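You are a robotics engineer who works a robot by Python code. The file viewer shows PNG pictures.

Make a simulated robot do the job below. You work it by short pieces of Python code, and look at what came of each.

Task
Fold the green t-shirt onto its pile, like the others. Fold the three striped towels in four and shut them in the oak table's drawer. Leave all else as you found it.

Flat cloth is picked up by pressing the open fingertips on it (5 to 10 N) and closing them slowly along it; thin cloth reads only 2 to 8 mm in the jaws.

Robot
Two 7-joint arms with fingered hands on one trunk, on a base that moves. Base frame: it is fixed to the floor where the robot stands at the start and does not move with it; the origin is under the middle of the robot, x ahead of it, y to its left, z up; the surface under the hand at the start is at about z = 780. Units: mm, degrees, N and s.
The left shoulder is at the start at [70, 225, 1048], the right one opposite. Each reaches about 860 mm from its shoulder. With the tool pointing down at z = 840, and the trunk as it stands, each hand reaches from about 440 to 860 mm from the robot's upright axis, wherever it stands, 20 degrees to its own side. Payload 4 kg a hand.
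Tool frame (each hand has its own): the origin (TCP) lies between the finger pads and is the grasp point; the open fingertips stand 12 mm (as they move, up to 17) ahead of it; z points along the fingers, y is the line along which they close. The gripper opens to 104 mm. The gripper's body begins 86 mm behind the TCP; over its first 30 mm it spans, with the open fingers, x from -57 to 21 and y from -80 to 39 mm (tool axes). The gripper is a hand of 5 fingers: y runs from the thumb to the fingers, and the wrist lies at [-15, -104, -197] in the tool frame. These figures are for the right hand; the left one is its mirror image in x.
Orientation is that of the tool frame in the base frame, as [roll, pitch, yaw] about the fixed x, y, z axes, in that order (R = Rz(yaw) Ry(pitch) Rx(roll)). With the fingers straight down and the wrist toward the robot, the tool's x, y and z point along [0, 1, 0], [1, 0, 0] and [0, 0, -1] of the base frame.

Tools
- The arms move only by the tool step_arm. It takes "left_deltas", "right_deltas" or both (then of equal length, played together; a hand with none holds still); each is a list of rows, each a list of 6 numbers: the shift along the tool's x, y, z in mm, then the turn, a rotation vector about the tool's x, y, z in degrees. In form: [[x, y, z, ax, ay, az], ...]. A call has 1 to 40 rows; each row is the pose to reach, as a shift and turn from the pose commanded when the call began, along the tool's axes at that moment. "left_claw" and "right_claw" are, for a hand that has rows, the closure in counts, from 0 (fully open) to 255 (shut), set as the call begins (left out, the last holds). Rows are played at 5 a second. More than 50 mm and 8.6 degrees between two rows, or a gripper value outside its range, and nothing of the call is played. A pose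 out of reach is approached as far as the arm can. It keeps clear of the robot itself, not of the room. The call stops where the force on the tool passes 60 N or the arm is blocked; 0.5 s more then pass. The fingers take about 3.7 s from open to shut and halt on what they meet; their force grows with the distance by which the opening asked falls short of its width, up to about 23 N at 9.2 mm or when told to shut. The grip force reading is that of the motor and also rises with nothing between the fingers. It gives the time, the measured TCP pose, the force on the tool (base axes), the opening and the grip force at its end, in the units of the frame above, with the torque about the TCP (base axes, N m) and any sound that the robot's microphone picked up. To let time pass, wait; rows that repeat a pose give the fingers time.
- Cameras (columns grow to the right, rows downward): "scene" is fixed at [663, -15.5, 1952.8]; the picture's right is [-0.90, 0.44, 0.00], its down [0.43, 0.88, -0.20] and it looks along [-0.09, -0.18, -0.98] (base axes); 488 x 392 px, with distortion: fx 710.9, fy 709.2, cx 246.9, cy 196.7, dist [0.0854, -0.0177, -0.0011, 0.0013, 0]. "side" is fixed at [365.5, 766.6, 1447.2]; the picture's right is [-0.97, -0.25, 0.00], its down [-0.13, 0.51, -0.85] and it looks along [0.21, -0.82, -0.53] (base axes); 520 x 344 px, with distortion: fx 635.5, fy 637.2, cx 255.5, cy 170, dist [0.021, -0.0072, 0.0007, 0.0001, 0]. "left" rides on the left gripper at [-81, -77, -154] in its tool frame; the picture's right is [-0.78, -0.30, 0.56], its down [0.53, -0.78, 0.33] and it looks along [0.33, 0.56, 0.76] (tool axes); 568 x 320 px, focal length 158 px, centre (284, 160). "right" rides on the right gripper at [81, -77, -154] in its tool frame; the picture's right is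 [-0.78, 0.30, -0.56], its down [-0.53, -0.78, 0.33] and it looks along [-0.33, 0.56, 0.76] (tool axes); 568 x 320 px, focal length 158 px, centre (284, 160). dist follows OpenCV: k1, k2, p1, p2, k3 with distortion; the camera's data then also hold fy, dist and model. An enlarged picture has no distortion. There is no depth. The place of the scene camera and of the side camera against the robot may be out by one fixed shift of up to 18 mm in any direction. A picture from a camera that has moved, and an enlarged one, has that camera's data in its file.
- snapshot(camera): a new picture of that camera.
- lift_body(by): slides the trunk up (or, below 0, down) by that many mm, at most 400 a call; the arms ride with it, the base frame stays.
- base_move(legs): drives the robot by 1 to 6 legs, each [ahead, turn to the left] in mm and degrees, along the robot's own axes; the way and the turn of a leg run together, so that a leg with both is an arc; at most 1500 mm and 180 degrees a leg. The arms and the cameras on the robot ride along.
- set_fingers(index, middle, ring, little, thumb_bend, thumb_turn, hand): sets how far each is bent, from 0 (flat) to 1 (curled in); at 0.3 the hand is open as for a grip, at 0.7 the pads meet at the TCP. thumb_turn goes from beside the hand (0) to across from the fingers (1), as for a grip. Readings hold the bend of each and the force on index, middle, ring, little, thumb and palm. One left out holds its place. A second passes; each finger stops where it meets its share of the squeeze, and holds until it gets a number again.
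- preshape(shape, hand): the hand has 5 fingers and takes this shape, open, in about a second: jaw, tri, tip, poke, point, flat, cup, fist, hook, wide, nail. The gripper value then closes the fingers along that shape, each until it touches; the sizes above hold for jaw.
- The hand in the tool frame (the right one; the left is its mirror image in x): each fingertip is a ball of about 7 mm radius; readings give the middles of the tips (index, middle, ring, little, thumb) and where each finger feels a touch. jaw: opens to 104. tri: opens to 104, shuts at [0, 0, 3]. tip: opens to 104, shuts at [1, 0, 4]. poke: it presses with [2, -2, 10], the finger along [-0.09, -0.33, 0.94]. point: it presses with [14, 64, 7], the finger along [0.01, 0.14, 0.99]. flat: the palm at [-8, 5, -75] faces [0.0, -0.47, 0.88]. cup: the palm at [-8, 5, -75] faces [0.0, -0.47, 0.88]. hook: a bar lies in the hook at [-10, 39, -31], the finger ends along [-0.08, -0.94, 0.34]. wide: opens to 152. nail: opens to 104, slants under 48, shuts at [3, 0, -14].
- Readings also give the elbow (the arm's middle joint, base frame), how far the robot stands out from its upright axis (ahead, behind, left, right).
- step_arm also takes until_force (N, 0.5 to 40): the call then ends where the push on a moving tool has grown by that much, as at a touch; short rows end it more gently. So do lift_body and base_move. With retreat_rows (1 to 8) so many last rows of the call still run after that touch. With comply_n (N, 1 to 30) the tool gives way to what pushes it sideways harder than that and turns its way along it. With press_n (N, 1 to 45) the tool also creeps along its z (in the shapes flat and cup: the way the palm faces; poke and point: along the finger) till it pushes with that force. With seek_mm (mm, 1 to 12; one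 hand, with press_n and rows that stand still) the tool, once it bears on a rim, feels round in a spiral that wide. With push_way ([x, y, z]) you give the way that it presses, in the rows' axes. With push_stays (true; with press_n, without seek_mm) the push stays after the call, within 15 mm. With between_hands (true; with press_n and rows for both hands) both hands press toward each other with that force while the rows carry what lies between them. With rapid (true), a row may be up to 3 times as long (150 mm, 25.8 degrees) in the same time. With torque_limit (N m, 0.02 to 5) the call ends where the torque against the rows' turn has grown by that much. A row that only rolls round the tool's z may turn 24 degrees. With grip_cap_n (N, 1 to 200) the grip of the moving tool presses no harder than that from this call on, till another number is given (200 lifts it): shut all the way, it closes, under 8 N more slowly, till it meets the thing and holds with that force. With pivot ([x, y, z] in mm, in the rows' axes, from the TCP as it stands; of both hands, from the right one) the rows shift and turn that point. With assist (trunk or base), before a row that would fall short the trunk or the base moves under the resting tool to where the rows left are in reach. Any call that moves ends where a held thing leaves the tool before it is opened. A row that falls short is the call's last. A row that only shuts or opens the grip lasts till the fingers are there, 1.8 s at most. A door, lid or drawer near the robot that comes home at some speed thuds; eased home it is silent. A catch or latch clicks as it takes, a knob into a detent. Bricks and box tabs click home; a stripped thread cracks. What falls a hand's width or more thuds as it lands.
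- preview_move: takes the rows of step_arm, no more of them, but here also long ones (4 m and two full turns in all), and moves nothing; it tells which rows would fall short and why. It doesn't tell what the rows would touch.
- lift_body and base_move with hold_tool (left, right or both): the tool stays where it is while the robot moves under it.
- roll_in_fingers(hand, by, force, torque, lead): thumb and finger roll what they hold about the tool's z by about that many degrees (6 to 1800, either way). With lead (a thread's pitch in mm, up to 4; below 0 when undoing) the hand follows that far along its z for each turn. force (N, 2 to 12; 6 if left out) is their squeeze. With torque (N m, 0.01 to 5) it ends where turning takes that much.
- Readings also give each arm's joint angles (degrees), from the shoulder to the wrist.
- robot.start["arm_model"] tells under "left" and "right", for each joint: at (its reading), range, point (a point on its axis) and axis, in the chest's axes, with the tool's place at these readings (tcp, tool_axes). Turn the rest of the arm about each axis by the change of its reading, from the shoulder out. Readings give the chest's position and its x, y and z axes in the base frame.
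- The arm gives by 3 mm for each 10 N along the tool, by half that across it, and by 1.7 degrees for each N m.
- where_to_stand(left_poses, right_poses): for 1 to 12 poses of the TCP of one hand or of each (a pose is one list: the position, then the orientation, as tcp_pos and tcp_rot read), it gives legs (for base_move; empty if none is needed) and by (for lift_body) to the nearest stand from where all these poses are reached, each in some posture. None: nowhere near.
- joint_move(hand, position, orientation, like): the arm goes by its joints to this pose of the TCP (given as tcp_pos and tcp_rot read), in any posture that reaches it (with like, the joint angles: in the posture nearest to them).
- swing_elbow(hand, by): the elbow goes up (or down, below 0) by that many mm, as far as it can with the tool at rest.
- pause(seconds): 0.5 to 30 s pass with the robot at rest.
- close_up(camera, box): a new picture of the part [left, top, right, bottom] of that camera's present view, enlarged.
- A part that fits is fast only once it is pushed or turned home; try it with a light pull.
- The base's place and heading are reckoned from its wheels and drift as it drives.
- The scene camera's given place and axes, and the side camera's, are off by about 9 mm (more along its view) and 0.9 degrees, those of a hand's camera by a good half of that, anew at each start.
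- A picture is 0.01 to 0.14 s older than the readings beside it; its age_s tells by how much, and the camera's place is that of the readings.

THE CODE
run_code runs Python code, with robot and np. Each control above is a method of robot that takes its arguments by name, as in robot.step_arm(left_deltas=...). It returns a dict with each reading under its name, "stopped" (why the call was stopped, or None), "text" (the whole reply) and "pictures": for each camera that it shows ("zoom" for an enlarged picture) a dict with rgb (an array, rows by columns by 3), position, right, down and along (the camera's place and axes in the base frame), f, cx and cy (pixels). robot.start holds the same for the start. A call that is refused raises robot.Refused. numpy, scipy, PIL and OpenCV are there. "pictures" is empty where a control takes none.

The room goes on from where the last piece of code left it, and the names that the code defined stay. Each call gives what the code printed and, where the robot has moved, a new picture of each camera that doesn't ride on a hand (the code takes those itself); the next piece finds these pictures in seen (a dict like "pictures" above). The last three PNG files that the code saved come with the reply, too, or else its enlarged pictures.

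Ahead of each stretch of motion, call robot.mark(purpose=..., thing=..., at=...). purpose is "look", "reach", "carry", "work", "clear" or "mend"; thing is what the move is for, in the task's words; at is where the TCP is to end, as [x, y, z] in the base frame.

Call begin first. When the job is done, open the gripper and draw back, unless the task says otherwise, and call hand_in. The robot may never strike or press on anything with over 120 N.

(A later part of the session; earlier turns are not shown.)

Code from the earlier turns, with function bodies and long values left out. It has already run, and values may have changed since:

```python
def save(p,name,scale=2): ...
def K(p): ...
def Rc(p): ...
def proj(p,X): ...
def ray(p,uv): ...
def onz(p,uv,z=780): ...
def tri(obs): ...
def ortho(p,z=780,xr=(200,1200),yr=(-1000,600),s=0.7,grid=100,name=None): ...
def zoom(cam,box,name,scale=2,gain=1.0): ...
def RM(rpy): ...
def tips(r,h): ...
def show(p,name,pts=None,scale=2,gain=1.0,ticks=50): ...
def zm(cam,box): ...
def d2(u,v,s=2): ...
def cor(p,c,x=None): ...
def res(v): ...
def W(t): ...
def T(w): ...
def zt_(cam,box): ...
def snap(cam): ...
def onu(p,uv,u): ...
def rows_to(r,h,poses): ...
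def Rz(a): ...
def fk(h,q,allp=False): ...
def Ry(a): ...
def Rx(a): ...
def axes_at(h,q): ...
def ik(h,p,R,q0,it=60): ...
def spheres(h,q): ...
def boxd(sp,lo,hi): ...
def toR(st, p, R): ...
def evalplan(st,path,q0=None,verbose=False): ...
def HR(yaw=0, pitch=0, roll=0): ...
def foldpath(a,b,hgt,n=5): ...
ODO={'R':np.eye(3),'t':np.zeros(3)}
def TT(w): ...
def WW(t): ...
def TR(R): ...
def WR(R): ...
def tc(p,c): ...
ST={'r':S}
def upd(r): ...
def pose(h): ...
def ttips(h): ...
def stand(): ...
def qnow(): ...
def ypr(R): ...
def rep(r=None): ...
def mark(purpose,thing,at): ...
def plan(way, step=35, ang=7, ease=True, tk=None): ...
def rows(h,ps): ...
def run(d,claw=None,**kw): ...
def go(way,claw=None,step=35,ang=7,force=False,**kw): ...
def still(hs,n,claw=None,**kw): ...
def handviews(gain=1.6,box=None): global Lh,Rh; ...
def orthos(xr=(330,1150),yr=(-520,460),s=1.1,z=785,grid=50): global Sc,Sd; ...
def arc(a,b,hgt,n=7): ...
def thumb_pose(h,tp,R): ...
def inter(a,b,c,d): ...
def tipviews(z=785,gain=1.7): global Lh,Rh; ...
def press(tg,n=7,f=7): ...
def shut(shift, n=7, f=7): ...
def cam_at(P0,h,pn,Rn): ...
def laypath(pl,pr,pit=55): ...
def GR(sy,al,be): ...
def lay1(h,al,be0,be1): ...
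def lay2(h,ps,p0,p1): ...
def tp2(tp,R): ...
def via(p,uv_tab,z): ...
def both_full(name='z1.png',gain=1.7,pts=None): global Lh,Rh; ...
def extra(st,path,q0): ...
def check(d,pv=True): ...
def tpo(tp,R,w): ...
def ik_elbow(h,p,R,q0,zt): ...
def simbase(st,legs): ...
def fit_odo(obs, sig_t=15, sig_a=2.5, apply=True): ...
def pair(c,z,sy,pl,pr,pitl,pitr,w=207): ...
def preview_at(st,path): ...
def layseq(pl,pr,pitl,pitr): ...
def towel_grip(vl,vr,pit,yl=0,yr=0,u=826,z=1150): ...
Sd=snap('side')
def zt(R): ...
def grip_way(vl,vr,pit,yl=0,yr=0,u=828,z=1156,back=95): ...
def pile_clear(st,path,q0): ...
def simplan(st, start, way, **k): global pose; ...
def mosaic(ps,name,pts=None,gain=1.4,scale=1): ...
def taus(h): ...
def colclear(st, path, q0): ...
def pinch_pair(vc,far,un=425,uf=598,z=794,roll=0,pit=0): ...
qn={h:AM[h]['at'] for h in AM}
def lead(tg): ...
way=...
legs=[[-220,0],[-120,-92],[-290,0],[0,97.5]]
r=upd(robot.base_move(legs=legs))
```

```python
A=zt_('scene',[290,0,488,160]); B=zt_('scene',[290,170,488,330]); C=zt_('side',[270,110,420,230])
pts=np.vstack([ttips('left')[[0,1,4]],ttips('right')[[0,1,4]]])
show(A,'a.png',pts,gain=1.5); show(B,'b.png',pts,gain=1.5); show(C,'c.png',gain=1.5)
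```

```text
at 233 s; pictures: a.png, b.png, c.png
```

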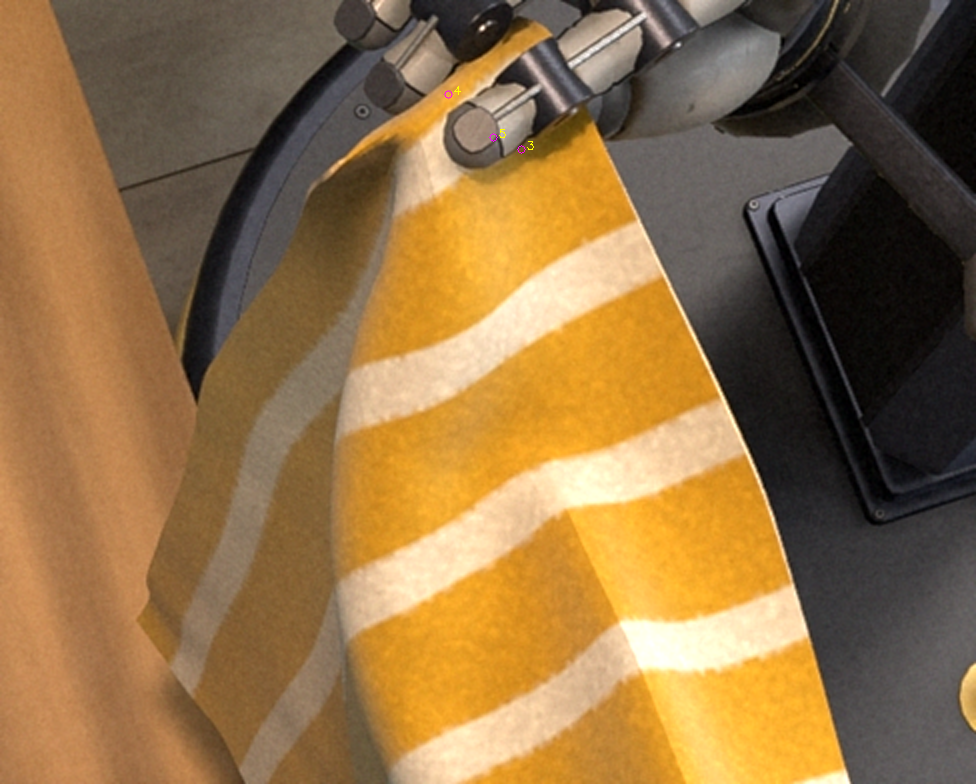

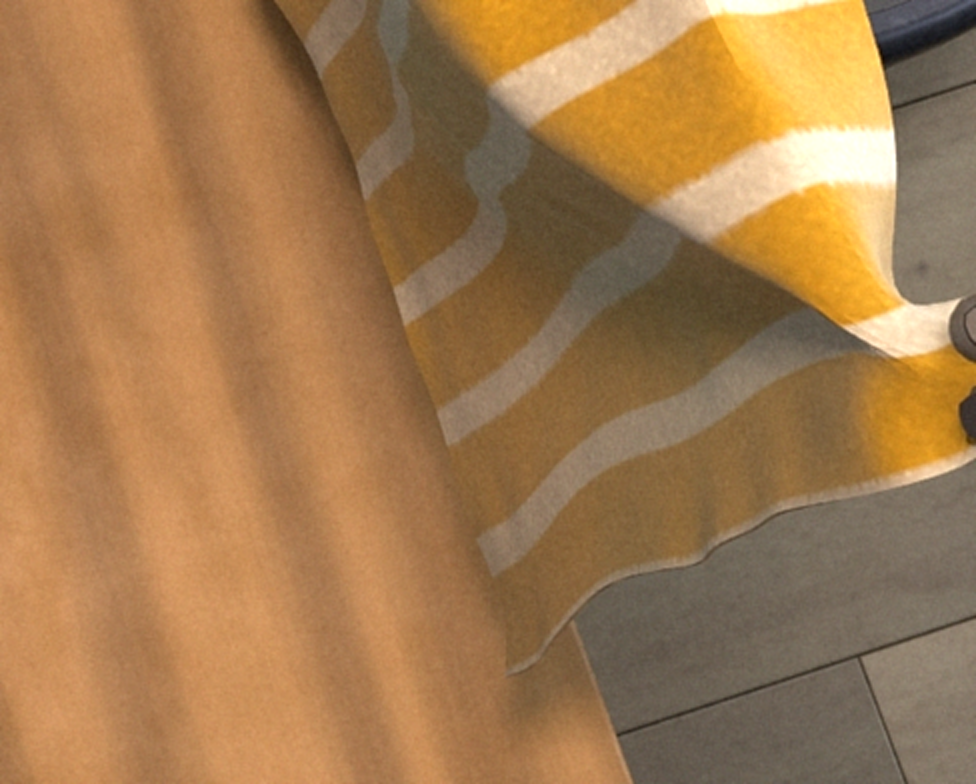

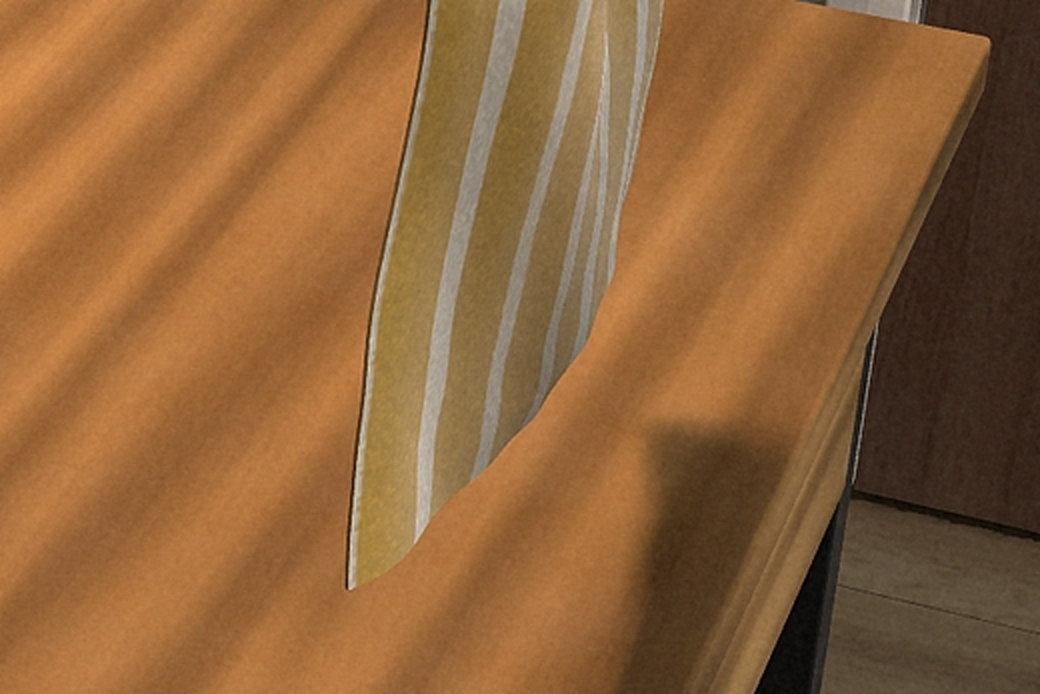

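```python
tr=ttips('right'); tl=ttips('left')
print(onz(A,d2(478,135),tr[0][2])-tr[0],onz(A,d2(396,86),tr[1][2])-tr[1])
print('left idx',onz(B,d2(985,330),tl[0][2])-tl[0], tl[0])
X=tri([(B,d2(508,674)),(C,d2(348,589))]); print(X)
print(onz(A,d2(138,620),X[0][2]))
print(pose('left')[0],pose('right')[0])
print(onz(B,d2(572,622),781),onz(B,d2(632,780),781),onz(A,d2(52,0),781))
```

```text
[ 7.  -5.3  0. ] [ 9.2 -4.5  0. ]
left idx [ 6.3 -8.3  0. ] [ 417.3   88.3 1293.4]
(array([452.9, 122.3, 912.8]), [0.8263295643656741, 0.8263295643658148])
[ 469.8 -162.4  912.8]
[ 414.2   93.6 1289.6] [ 438.9 -140.6 1290.6]
[399.8 115.5 781. ] [398.5 169.3 781. ] [ 402.1 -421.9  781. ]
at 233 s; pictures: none, as the robot has not moved
```

```python
ODO['t']=ODO['t']+np.array([6,-5,0.])
def pr(u,vc,z,pit,w=237,yi=10,sk=0):
    return {'left':(np.array([u+sk/2,vc+w/2,z],float),HR(-yi,pit)),'right':(np.array([u-sk/2,vc-w/2,z],float),HR(yi,pit))}
def ways(*ps): return {h:[p[h] for p in ps] for h in('left','right')}
vc=-338
wA=ways(pr(402,vc,1225,68))
wB=ways(pr(402,vc,1225,68),pr(404,vc,1180,66),pr(500,vc,1078,58),pr(597,vc,978,52),pr(540,vc,918,49),pr(480,vc,850,46),pr(438,vc,805,45))
d=plan(wB); check(d); evalplan(stand(),{h:d[h][::3] for h in d},qnow(),verbose=True)
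```

```text
rows 28 err,jm,aa,body,towel,wall,table [132.6   3.  -19.2 -31.7 347.5 450.8  49.6] chimney [387. 476. 587. 587. 349. 354. 342.] Lelbow end [ 77.7  90.1 952.5]
['left hand would fall short: row 2, 3, 4, 5, 6, 7, 8, 9, 10, 11, 12, 13, 14, 15, 16, 17, 18, 19, 20 (row 2: joint 4 at its end (1 is at the shoulder); short by 22.0 mm and 2.0 degrees; another posture of the arm reaches the last pose; with assist the robot look', 'right hand would fall short: row 5, 6, 7, 8, 9, 10, 11, 12, 13, 14, 15, 16, 17, 18 (row 5: joint 4 at its end (1 is at the shoulder); short by 30.0 mm and 3.0 degrees; another posture of the arm reaches the last pose; with assist the robot looks for a place fr']
[  0.   3.  74.  71. 393. 644. 217.] {'left': array([-10.,  19.,  46., 141., 134., -12., -83.]), 'right': array([ 61.,  -3., -85., 117., -76., -79.,  75.])}
[ 69.   3. 137.  29. 394. 622. 193.] {'left': array([  3.,   2.,  38., 141., 112., -35., -73.]), 'right': array([ 49.,   9., -76., 141., -68., -77.,  58.])}
[113.   3.  56.  -8. 376. 611. 175.] {'left': array([  -7.,  -18.,   11.,  141.,  113.,  -33., -106.]), 'right': array([ 36.,  11., -73., 141., -82., -78.,  57.])}
[131.   3.  -3. -32. 400. 661. 163.] {'left': array([ -32.,  -20.,  -28.,  141.,  140.,  -17., -169.]), 'right': array([ 19.,  -2., -66., 141., -87., -76.,  40.])}
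[ 99.   3. -19. -28. 420. 514. 227.] {'left': array([ -35.,  -20.,  -15.,  141.,  117.,  -17., -136.]), 'right': array([ 11.,  28., -66., 141., -88., -71.,  72.])}
[ 29.   3.  72.  85. 365. 441. 231.] {'left': array([   6.,   37.,  -38.,  141.,  138.,   50., -116.]), 'right': array([ 21.,  43., -56., 141., -47., -64.,  74.])}
[  0.  16.  84. 153. 348. 443. 191.] {'left': array([  16.,   38.,  -41.,  127.,  148.,   47., -115.]), 'right': array([ 26.,  43., -55., 127., -36., -56.,  76.])}
[  0.  18.  83. 138. 425. 439. 144.] {'left': array([   4.,   38.,  -42.,  126.,  136.,   45., -108.]), 'right': array([ 16.,  43., -58., 126., -47., -56.,  82.])}
[  0.  20.  83. 136. 509. 438.  87.] {'left': array([ -9.,  38., -42., 124., 120.,  42., -98.]), 'right': array([  5.,  44., -61., 124., -60., -56.,  90.])}
[  0.  25.  82. 115. 581. 441.  50.] {'left': array([-18.,  36., -43., 119., 103.,  40., -85.]), 'right': array([ -2.,  43., -64., 119., -72., -57.,  99.])}
at 233 s; pictures: scene, side
```

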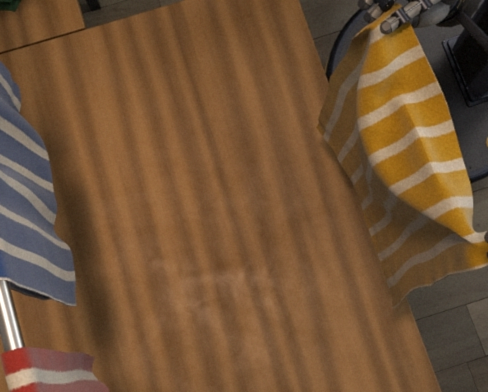

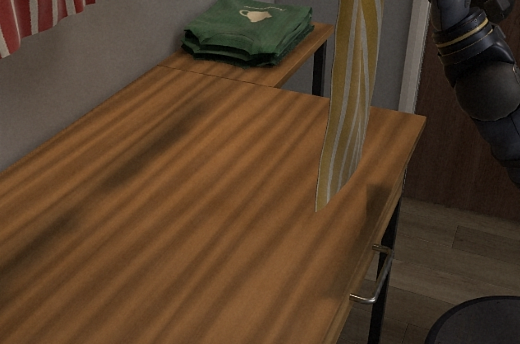

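```python
s0=stand(); print(s0, ST['r']['trunk travel left (down, up)'])
cur={h:pose(h) for h in('left','right')}
def sfold(vc,p0,yi,ue=412,w=237,L=395):
    return [pr(ue-10,vc,781+L+35,p0,w,yi),pr(ue-8,vc,781+L,p0,w,yi),pr(ue+88,vc,781+L-100,(p0+52)/2,w,yi),pr(ue+185,vc,978,52,w,yi),pr(ue+128,vc,918,49,w,yi),pr(ue+68,vc,850,46,w,yi),pr(ue+26,vc,805,45,w,yi)]
for du in(0,-60):
 for cz in(1380,1430):
  for p0 in(70,90):
   for yi in(10,22):
    st=(s0[0]+du,s0[1],s0[2],cz)
    start={h:(cur[h][0]+[du,0,cz-s0[3]],cur[h][1]) for h in cur}
    mid=pr(440,-150,1300,(p0+108)/2,237,yi)
    d=simplan(st,start,ways(mid,*sfold(vc,p0,yi)))
    print(du,cz,p0,yi,np.round(evalplan(st,d,qnow())),len(d['left']))
```

```text
(np.float64(40.2661375945767), np.float64(-347.7394610811968), np.float64(0.5864634453686377), np.float64(1204.3)) [-699.0, 241.0]
0 1380 70 10 [ 28.   3.  71.  -9. 349. 408.  50.] 31
0 1380 70 22 [ 24.   3.  80.  37. 345. 372.  46.] 31
0 1380 90 10 [  0.   3.  72. -22. 351. 417.  50.] 31
0 1380 90 22 [  0.   5.  79. -10. 347. 390.  46.] 31
0 1430 70 10 [  0.   4.  73. -13. 349. 408.  50.] 32
0 1430 70 22 [  0.   5.  79.   2. 345. 376.  46.] 32
0 1430 90 10 [  0.   3.  72. -22. 351. 427.  50.] 32
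0 1430 90 22 [  0.   4.  78. -12. 347. 403.  46.] 32
-60 1380 70 10 [  7.   3.  73.  53. 349. 409.  50.] 31
-60 1380 70 22 [  3.   3.  80.  45. 345. 371.  46.] 31
-60 1380 90 10 [  0.   3.  72. -21. 351. 420.  50.] 31
-60 1380 90 22 [  0.   5.  79.  -6. 346. 395.  46.] 31
-60 1430 70 10 [  0.   5.  73.  -5. 349. 410.  50.] 32
-60 1430 70 22 [  0.  10.  79.  32. 345. 380.  46.] 32
-60 1430 90 10 [  0.   3.  72. -21. 351. 431.  50.] 32
-60 1430 90 22 [  0.   4.  78. -11. 346. 408.  46.] 32
at 233 s; pictures: none, as the robot has not moved
```

```python
for du in(-130,-170,-200):
 for cz in(1204,1290):
  for p0 in(75,95):
   for yi in(12,):
    st=(s0[0]+du,s0[1],s0[2],cz)
    start={h:(cur[h][0]+[du,0,cz-s0[3]],cur[h][1]) for h in cur}
    mid=pr(400,-150,1270,(p0+108)/2,237,yi)
    d=simplan(st,start,ways(mid,*sfold(vc,p0,yi)))
    print(du,cz,p0,yi,np.round(evalplan(st,d,qnow())),len(d['left']),[x[:110] for x in preview_at(st,d)])
```

```text
-130 1204 75 12 [ 27.   3.  75.  96. 349. 408.  49.] 29 ['left hand would fall short: row 9, 10, 11, 12, 13 (row 9: joint 4 at its end (1 is at the shoulder); short by ', 'right hand would fall short: row 11, 12, 13 (row 11: joint 4 at its end (1 is at the shoulder); short by 29.0 ']
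-130 1204 95 12 [  0.   5.  74.  99. 351. 413.  49.] 29 ['every row is in reach']
-130 1290 75 12 [  0.   3.  74.  94. 349. 404.  49.] 30 ['every row is in reach']
-130 1290 95 12 [  0.   4.  73. -15. 351. 417.  49.] 30 ['every row is in reach']
-170 1204 75 12 [  0.   5.  74. 101. 349. 417.  49.] 30 ['every row is in reach']
-170 1204 95 12 [  0.  12.  73. 105. 351. 420.  49.] 30 ['every row is in reach']
-170 1290 75 12 [  0.  10.  74. 100. 349. 410.  49.] 31 ['every row is in reach']
-170 1290 95 12 [  0.   5.  73.  -8. 351. 426.  49.] 31 ['every row is in reach']
-200 1204 75 12 [  0.  11.  74. 105. 349. 421.  49.] 31 ['every row is in reach']
-200 1204 95 12 [  0.  13.  73. 107. 351. 427.  49.] 31 ['every row is in reach']
-200 1290 75 12 [  0.  13.  74. 104. 349. 416.  49.] 31 ['every row is in reach']
-200 1290 95 12 [  0.   4.  73.   9. 351. 432.  49.] 31 ['every row is in reach']
at 233 s; pictures: scene, side
```

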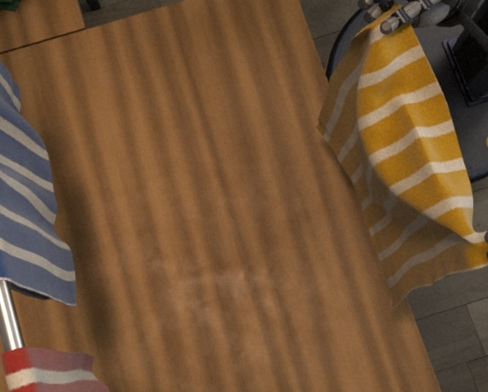

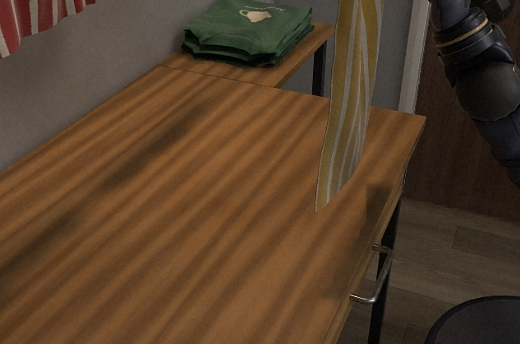

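```python
mark('carry','yellow striped towel',[395,vc,1215])
t0=ST['r']['time_s']
r=upd(robot.base_move(legs=[[-150,0]])); rep(r)
assert not r['stopped']
r=go(ways(pr(370,-170,1265,100,237,12),pr(392,vc,1212,88,237,12)),step=32)
time_=robot.pause(seconds=0.5); upd(time_)
orthos(xr=(330,800),yr=(-520,0),s=1.5,z=785)
both_full('z1.png',gain=1.4)
```

```text
t 234.5 stopped None stand [-108.4 -350.4    0.6 1204.3]
left [ 271.5   85.8 1289.3] [ -2.  108.3   0.1] F [-0.9, 1.7, -0.6] w 0.0 g 22.6 ff [0.1, 0.0, 0.1, 0.0, 0.0, 0.0] elb [-57.3  -4.5 897. ]
right [ 296.2 -148.3 1290.1] [ 20.3 108.2   0.2] F [-7.3, -2.8, -3.2] w 0.0 g 23.4 ff [0.0, 0.1, 0.1, 0.0, 0.1, 0.1] elb [ 251.1 -502.6 1060. ]
rows 12 err,jm,aa,body,towel,wall,table [  0.    4.   73.5  94.3 443.6 411.3 259.3] chimney [341. 377. 421. 371. 343. 360.] Lelbow end [ 60.6  62.1 951.1]
['every row is in reach']
t 238.7 stopped None stand [-109.4 -350.4    0.6 1204.6]
left [ 390.8 -219.7 1212.4] [-11.9  88.2   0.2] F [-0.4, -1.1, 0.4] w 0.0 g 22.2 ff [0.1, 0.0, 0.0, 0.0, 0.1, 0.0] elb [ 42.2  24.7 922. ]
right [ 392.3 -457.2 1212.6] [12.1 88.3  0.1] F [-7.1, -3.0, -3.3] w 0.0 g 23.3 ff [0.1, 0.0, 0.0, 0.0, 0.0, 0.0] elb [ 153.1 -819.7 1090. ]
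at 240 s; pictures: scene, side, o1.png, o2.png, z1.png
```

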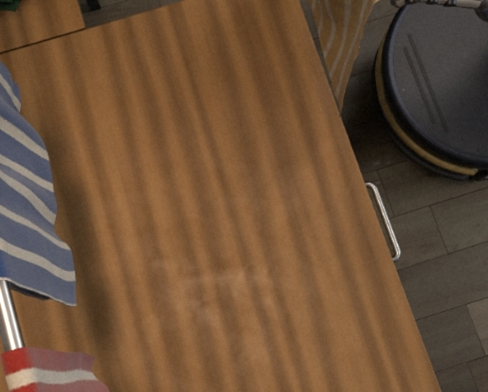

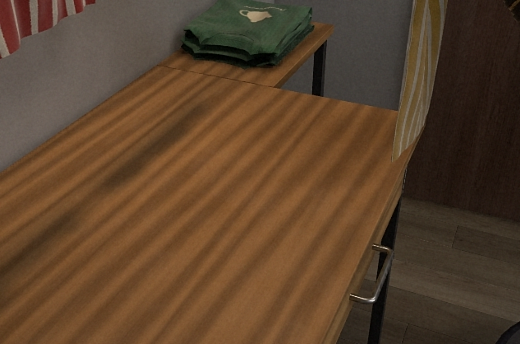

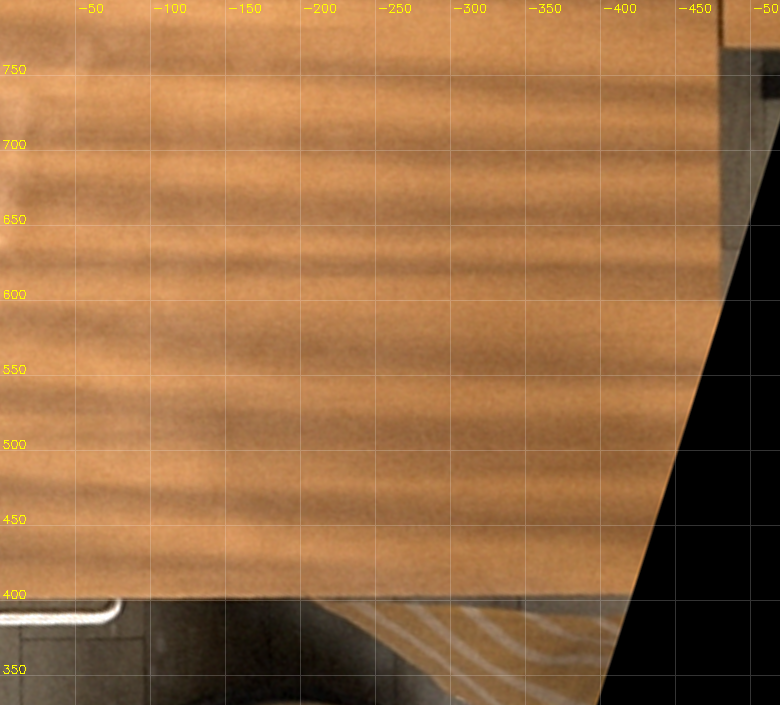

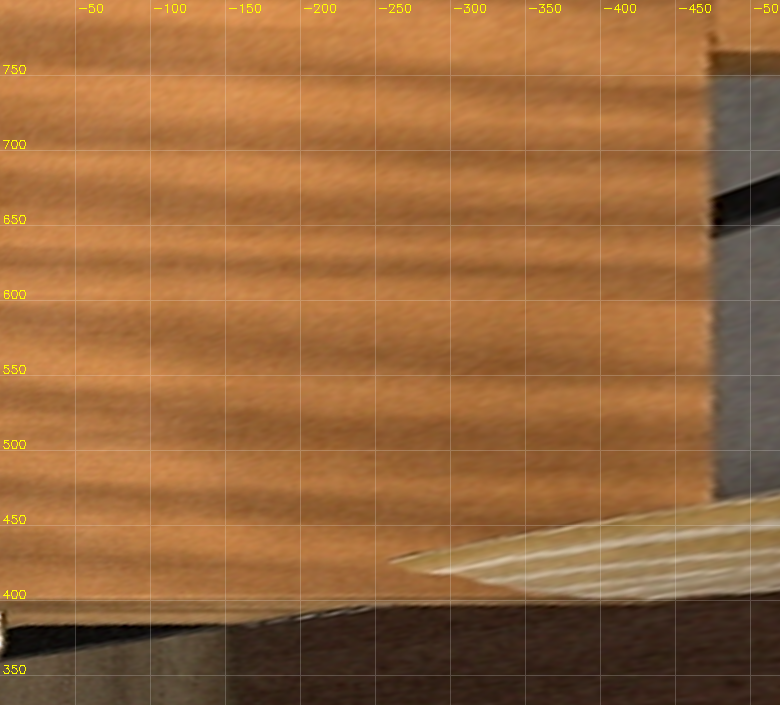

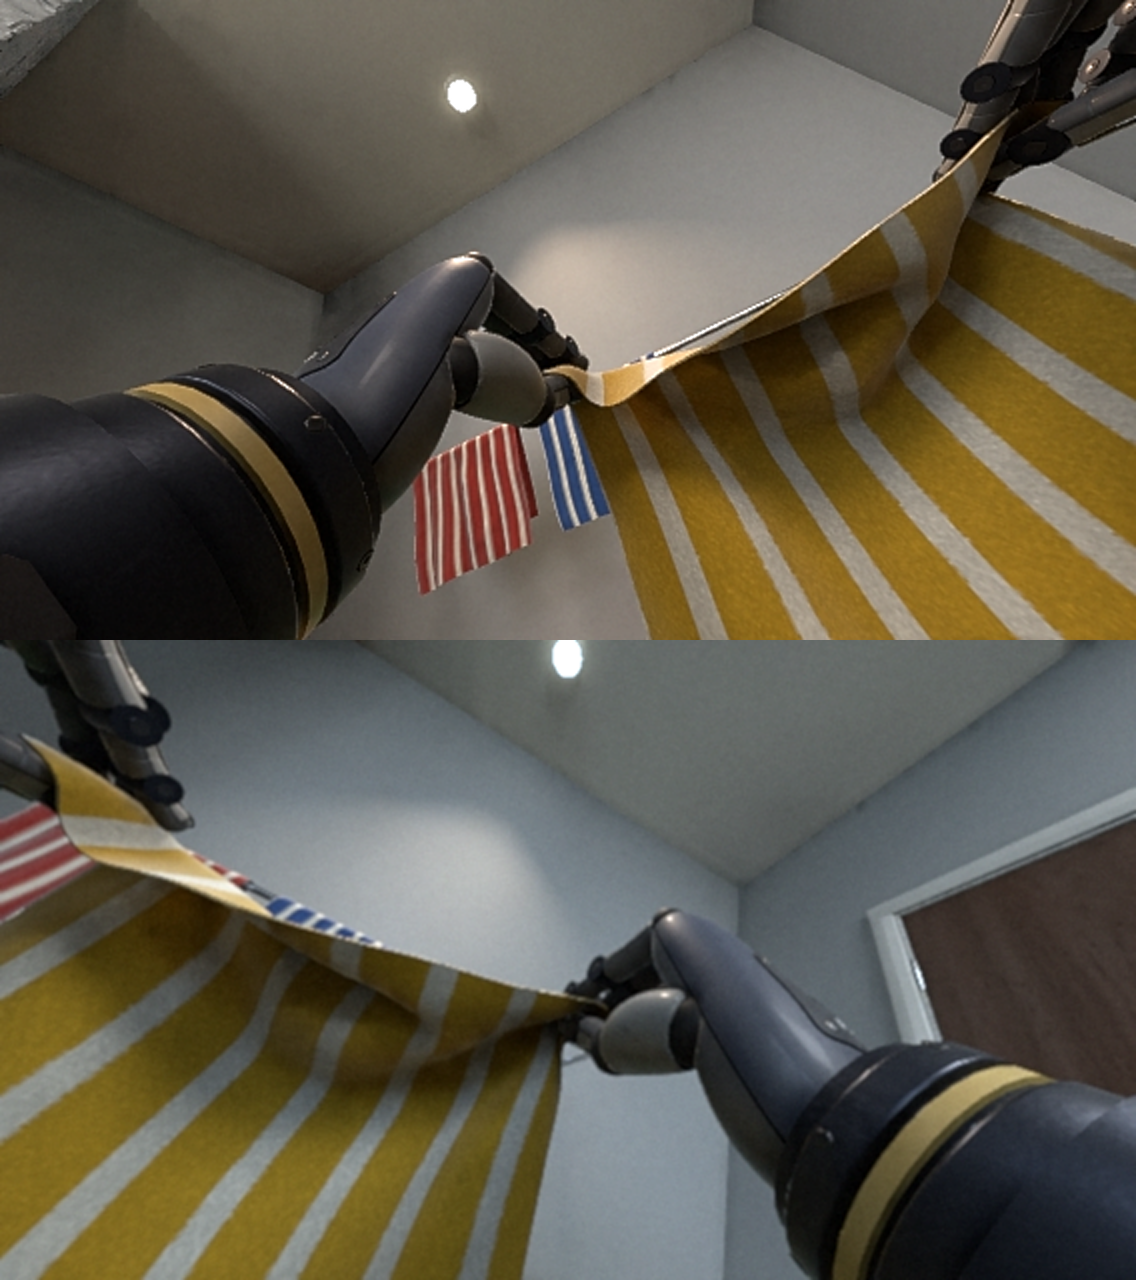

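```python
A=zt_('scene',[280,20,420,132]); C=zt_('side',[330,80,480,190])
show(A,'a.png',gain=1.6); show(C,'c.png',gain=1.6)
```

```text
at 240 s; pictures: a.png, c.png
```

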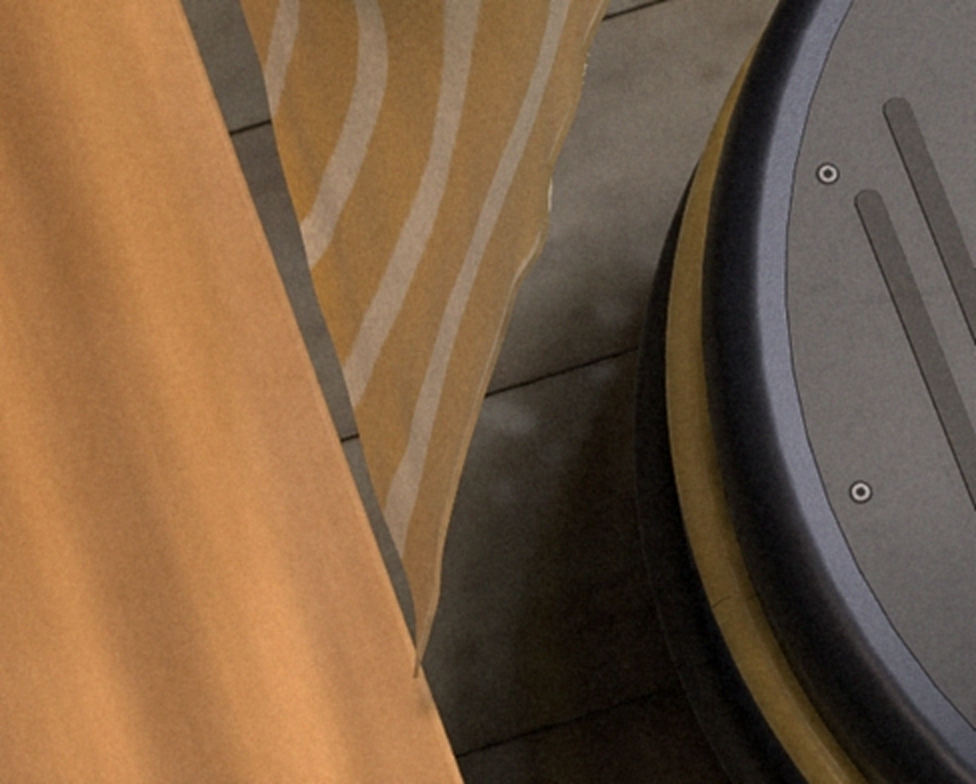

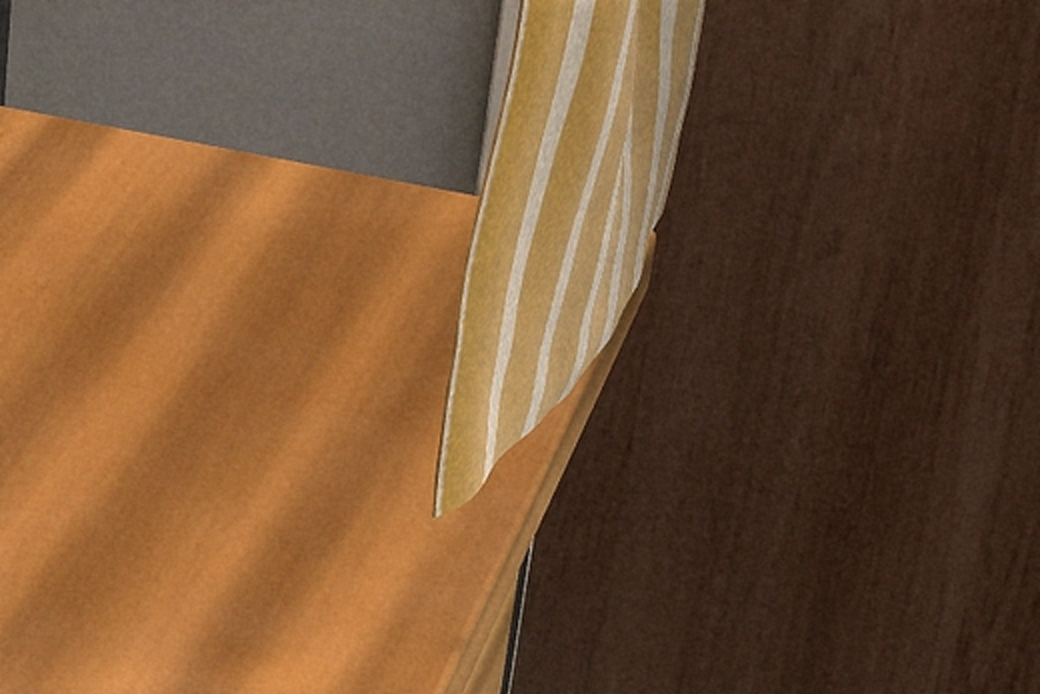

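```python
X=tri([(A,d2(414,678)),(C,d2(436,517))]); print(X)
for px in((398,540),(355,400),(308,260),(272,120),(242,0)): print(onz(A,d2(*px),X[0][2]))
print(onu(C,d2(655,228),402))
```

```text
(array([ 413.9, -189. ,  827.1]), [0.14819293721658489, 0.14819293721647123])
[ 406.8 -221.7  827.1]
[ 405.3 -257.1  827.1]
[ 404.7 -293.2  827.1]
[ 401.6 -328.9  827.1]
[ 398.8 -359.8  827.1]
[ 402.  -468.   788.9]
at 240 s; pictures: none, as the robot has not moved
```

```python
mark('work','yellow striped towel',[600,vc,975])
r=go(ways(pr(408,vc,1190,87,237,12),pr(418,vc,1160,84,237,12),pr(510,vc,1066,68,237,11),pr(598,vc,975,54,237,10)),step=26)
orthos(xr=(330,800),yr=(-520,0),s=1.5,z=783)
both_full('z1.png',gain=1.4)
```

```text
rows 14 err,jm,aa,body,towel,wall,table [  0.1   7.   84.4 126.4 358.8 406.9 171.5] chimney [411. 410. 401. 394. 392. 395. 400.] Lelbow end [145.8  32.9 982.9]
['every row is in reach']
t 243.7 stopped None stand [-109.5 -350.6    0.6 1204.5]
left [ 597.5 -220.3  974.4] [-10.1  53.8  -0.1] F [-0.7, 0.0, -0.8] w 0.0 g 22.9 ff [0.0, 0.0, 0.0, 0.0, 0.1, 0.0] elb [130.4   7.3 955. ]
right [ 597.  -456.4  974.3] [10.1 54.  -0.1] F [-5.5, -1.1, -0.3] w 0.0 g 23.6 ff [0.0, 0.0, 0.0, 0.0, 0.1, 0.1] elb [ 201.  -755.7 1064. ]
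at 244 s; pictures: scene, side, o1.png, o2.png, z1.png
```

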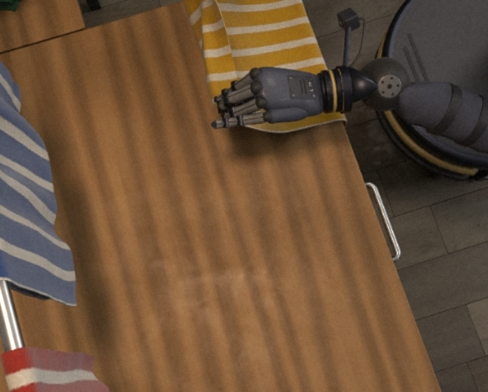

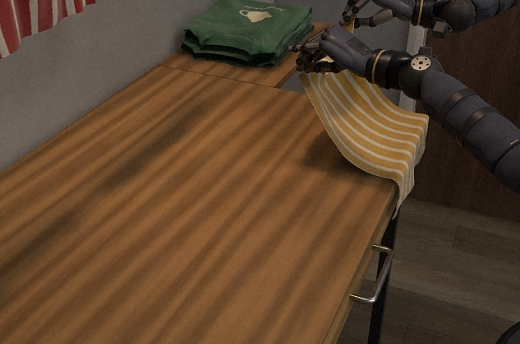

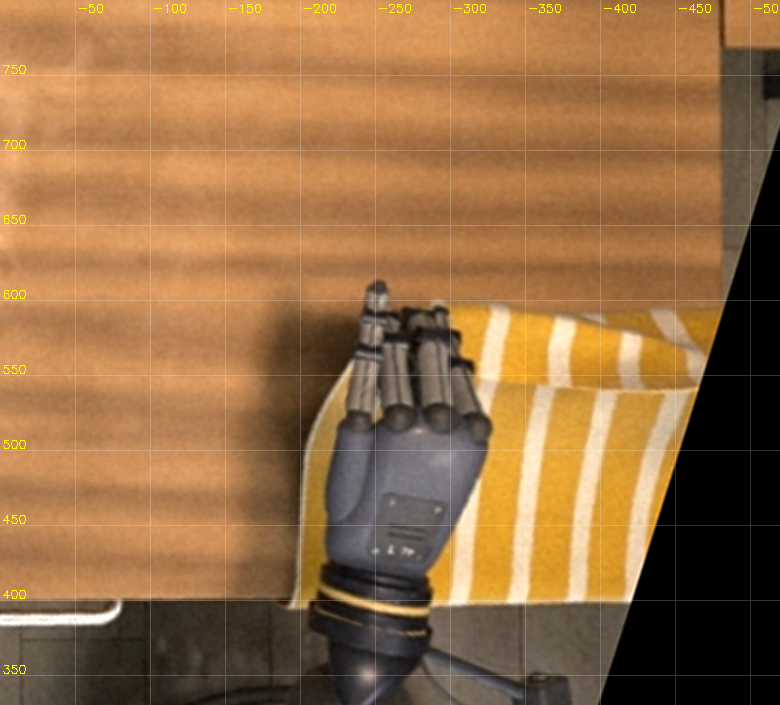

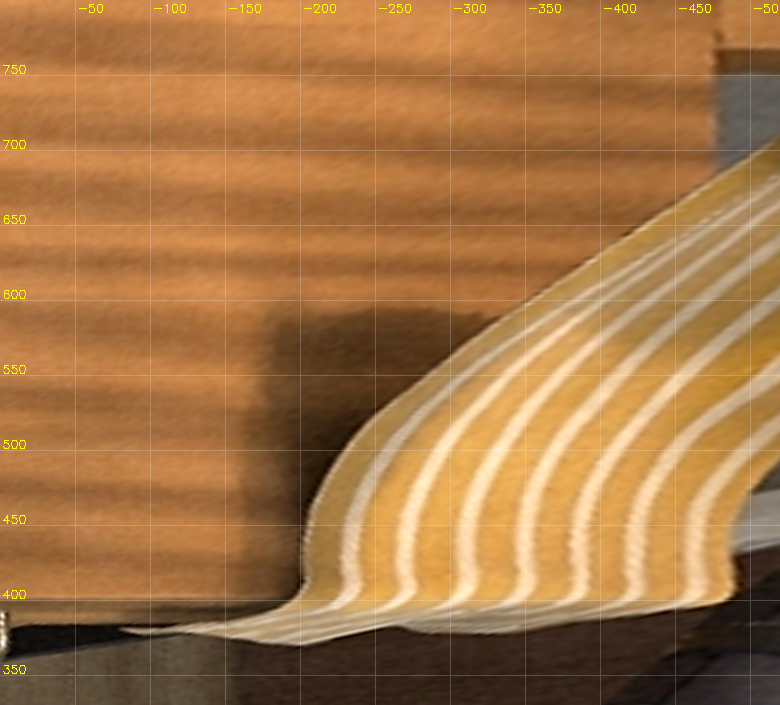

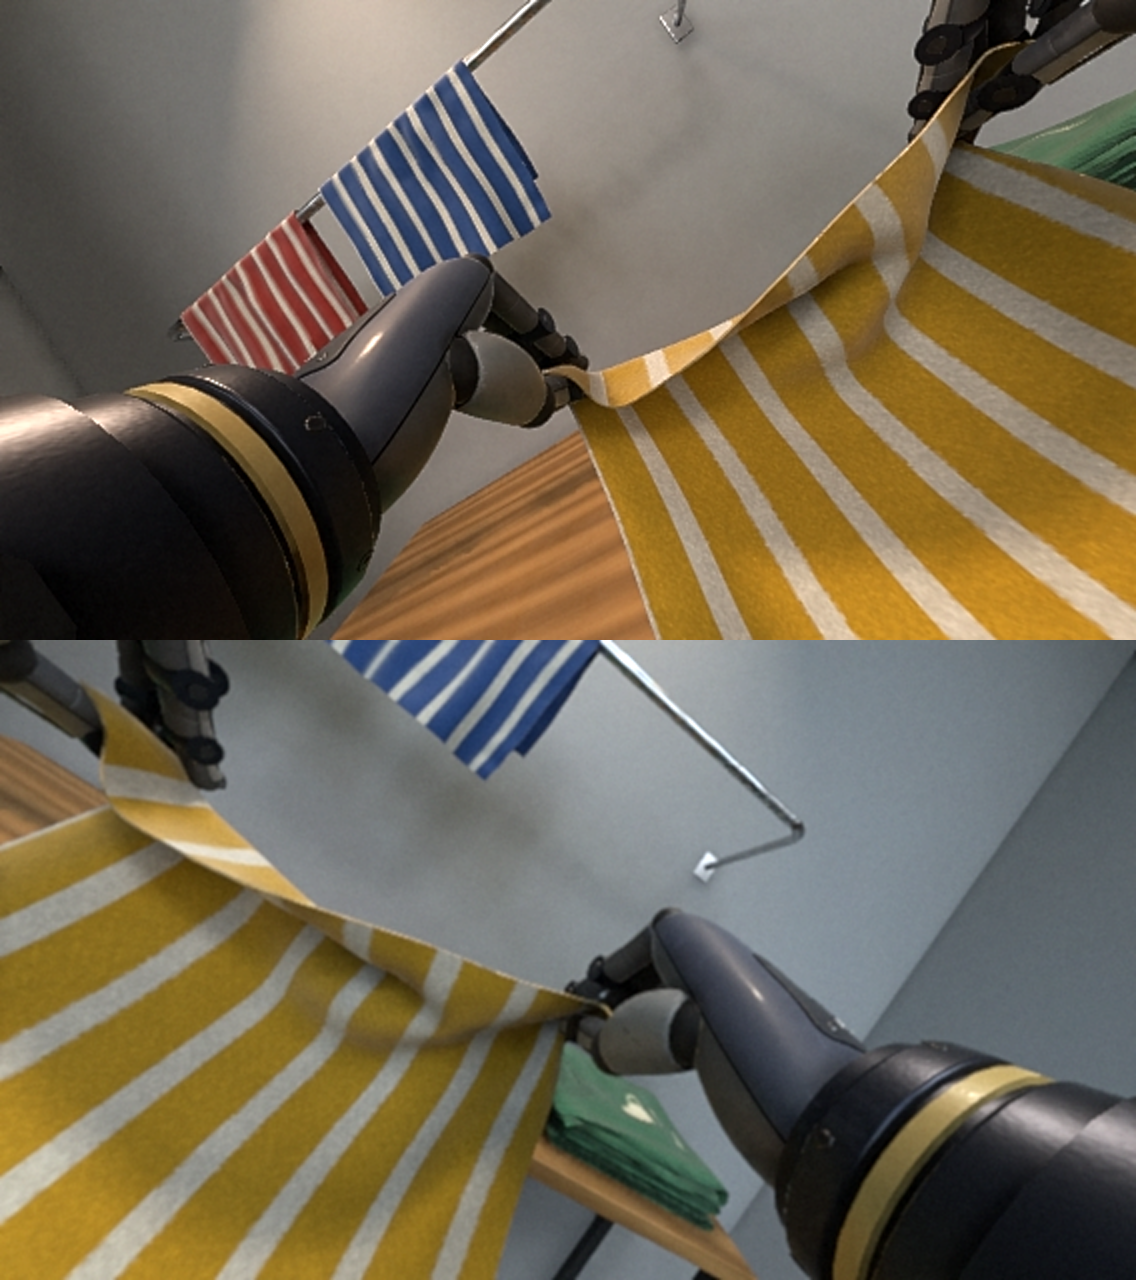

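```python
C=zt_('side',[280,60,480,230]); show(C,'c.png',gain=1.6)
print(onu(Sd,(392,219),400), onu(Sd,(413,186),397))
```

```text
[ 400.  -201.9  693.9] [ 397.  -401.8  648.2]
at 244 s; pictures: c.png
```

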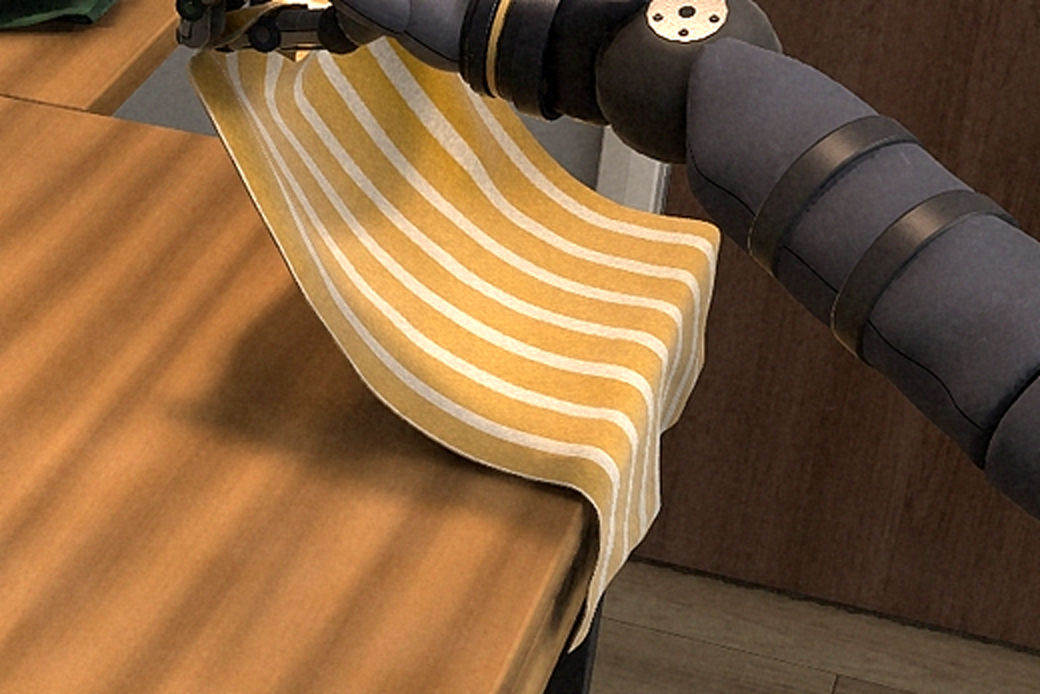

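```python
vc=-332
mark('work','yellow striped towel',[675,vc,975])
r=go(ways(pr(675,vc,975,52,237,10)),step=18)
orthos(xr=(330,800),yr=(-520,0),s=1.5,z=783)
```

```text
rows 5 err,jm,aa,body,towel,wall,table [  0.1  13.7  84.1 161.1 307.8 404.6 172. ] chimney [426. 428. 433. 439. 444.] Lelbow end [ 193.8   -2.7 1007.6]
['every row is in reach']
t 245.4 stopped None stand [-109.7 -350.7    0.6 1203.6]
left [ 675.1 -213.7  974.9] [-10.2  52.   -0.3] F [-1.2, -1.6, -0.5] w 0.0 g 23.2 ff [0.0, 0.0, 0.1, 0.0, 0.1, 0.0] elb [186.4 -17.6 990. ]
right [ 675.1 -450.5  975.1] [ 9.7 51.9 -0. ] F [-6.3, -0.8, -3.2] w 0.0 g 23.3 ff [0.0, 0.0, 0.0, 0.0, 0.0, 0.0] elb [ 237.7 -708.8 1077. ]
at 246 s; pictures: scene, side, o1.png, o2.png
```

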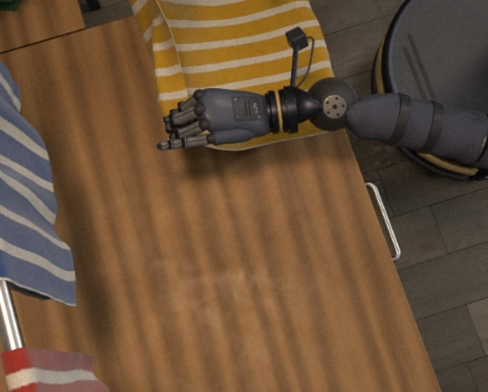

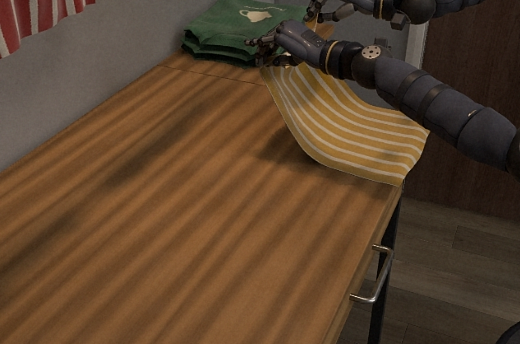

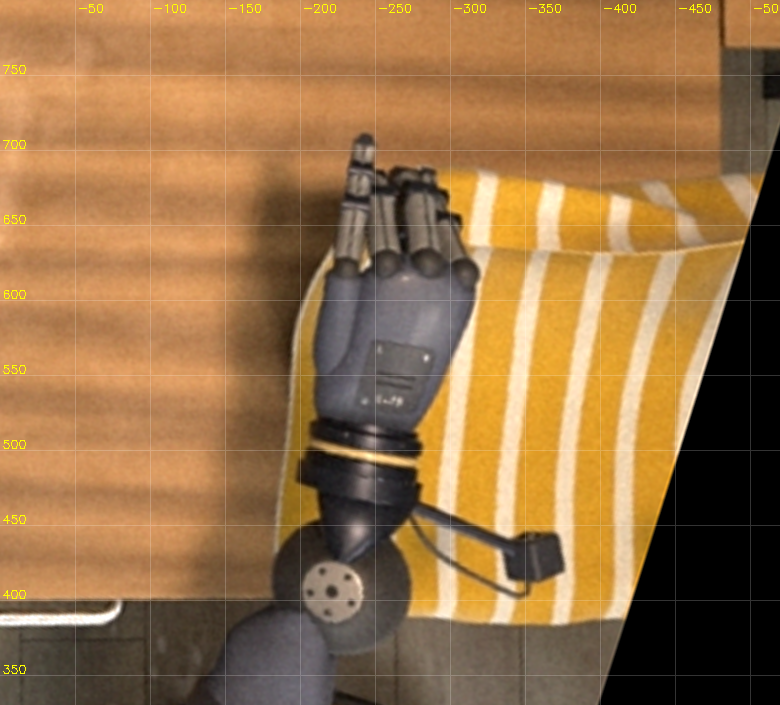

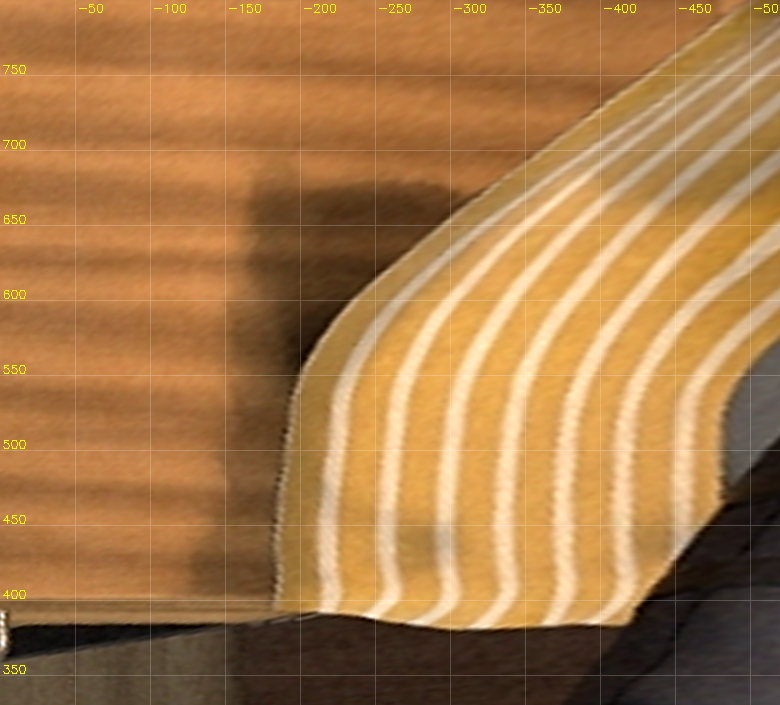

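```python
vc=-330
mark('work','yellow striped towel',[455,vc,822])
r=go(ways(pr(700,vc,975,52,242,10)),step=18)
r=go(ways(pr(620,vc,958,50,245,10),pr(550,vc,912,48,246,10),pr(495,vc,858,46,246,10),pr(458,vc,822,45,246,10)),step=26)
orthos(xr=(330,800),yr=(-520,0),s=1.5,z=785)
both_full('z1.png',gain=1.4)
```

```text
rows 2 err,jm,aa,body,towel,wall,table [  0.1  12.4  86.4 158.5 294.4 379.6 178. ] chimney [462. 467.] Lelbow end [ 204.8  -24.6 1008.2]
['every row is in reach']
t 246.8 stopped None stand [-109.5 -350.3    0.6 1204.6]
left [ 699.7 -208.6  975.1] [-9.7 52.1  0.1] F [-0.5, -0.3, -1.3] w 0.0 g 23.4 ff [0.0, 0.0, 0.0, 0.0, 0.0, 0.0] elb [199.6 -35.6 998. ]
right [ 700.3 -450.2  974.6] [10.3 52.   0. ] F [-5.2, -0.9, -2.6] w 0.0 g 23.4 ff [0.0, 0.0, 0.0, 0.1, 0.1, 0.1] elb [ 245.5 -689.2 1078. ]
rows 13 err,jm,aa,body,towel,wall,table [  0.1  11.1  89.5 159.  304.6 396.8  56.7] chimney [457. 420. 392. 375. 368. 364. 363.] Lelbow end [ 49.1  71.6 954.6]
['every row is in reach']
t 250.3 stopped None stand [-109.8 -350.7    0.6 1204.1]
left [ 457.9 -206.3  822.1] [-10.   45.1   0.4] F [-1.1, -0.5, -0.5] w 0.0 g 23.3 ff [0.0, 0.1, 0.1, 0.0, 0.0, 0.0] elb [ -5.   21.7 910. ]
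right [ 456.7 -453.6  822.2] [10. 45. -0.] F [-5.2, -1.9, -1.2] w 0.0 g 23.0 ff [0.0, 0.1, 0.1, 0.0, 0.1, 0.0] elb [ 143.7 -770.5 1009. ]
at 251 s; pictures: scene, side, o1.png, o2.png, z1.png
```

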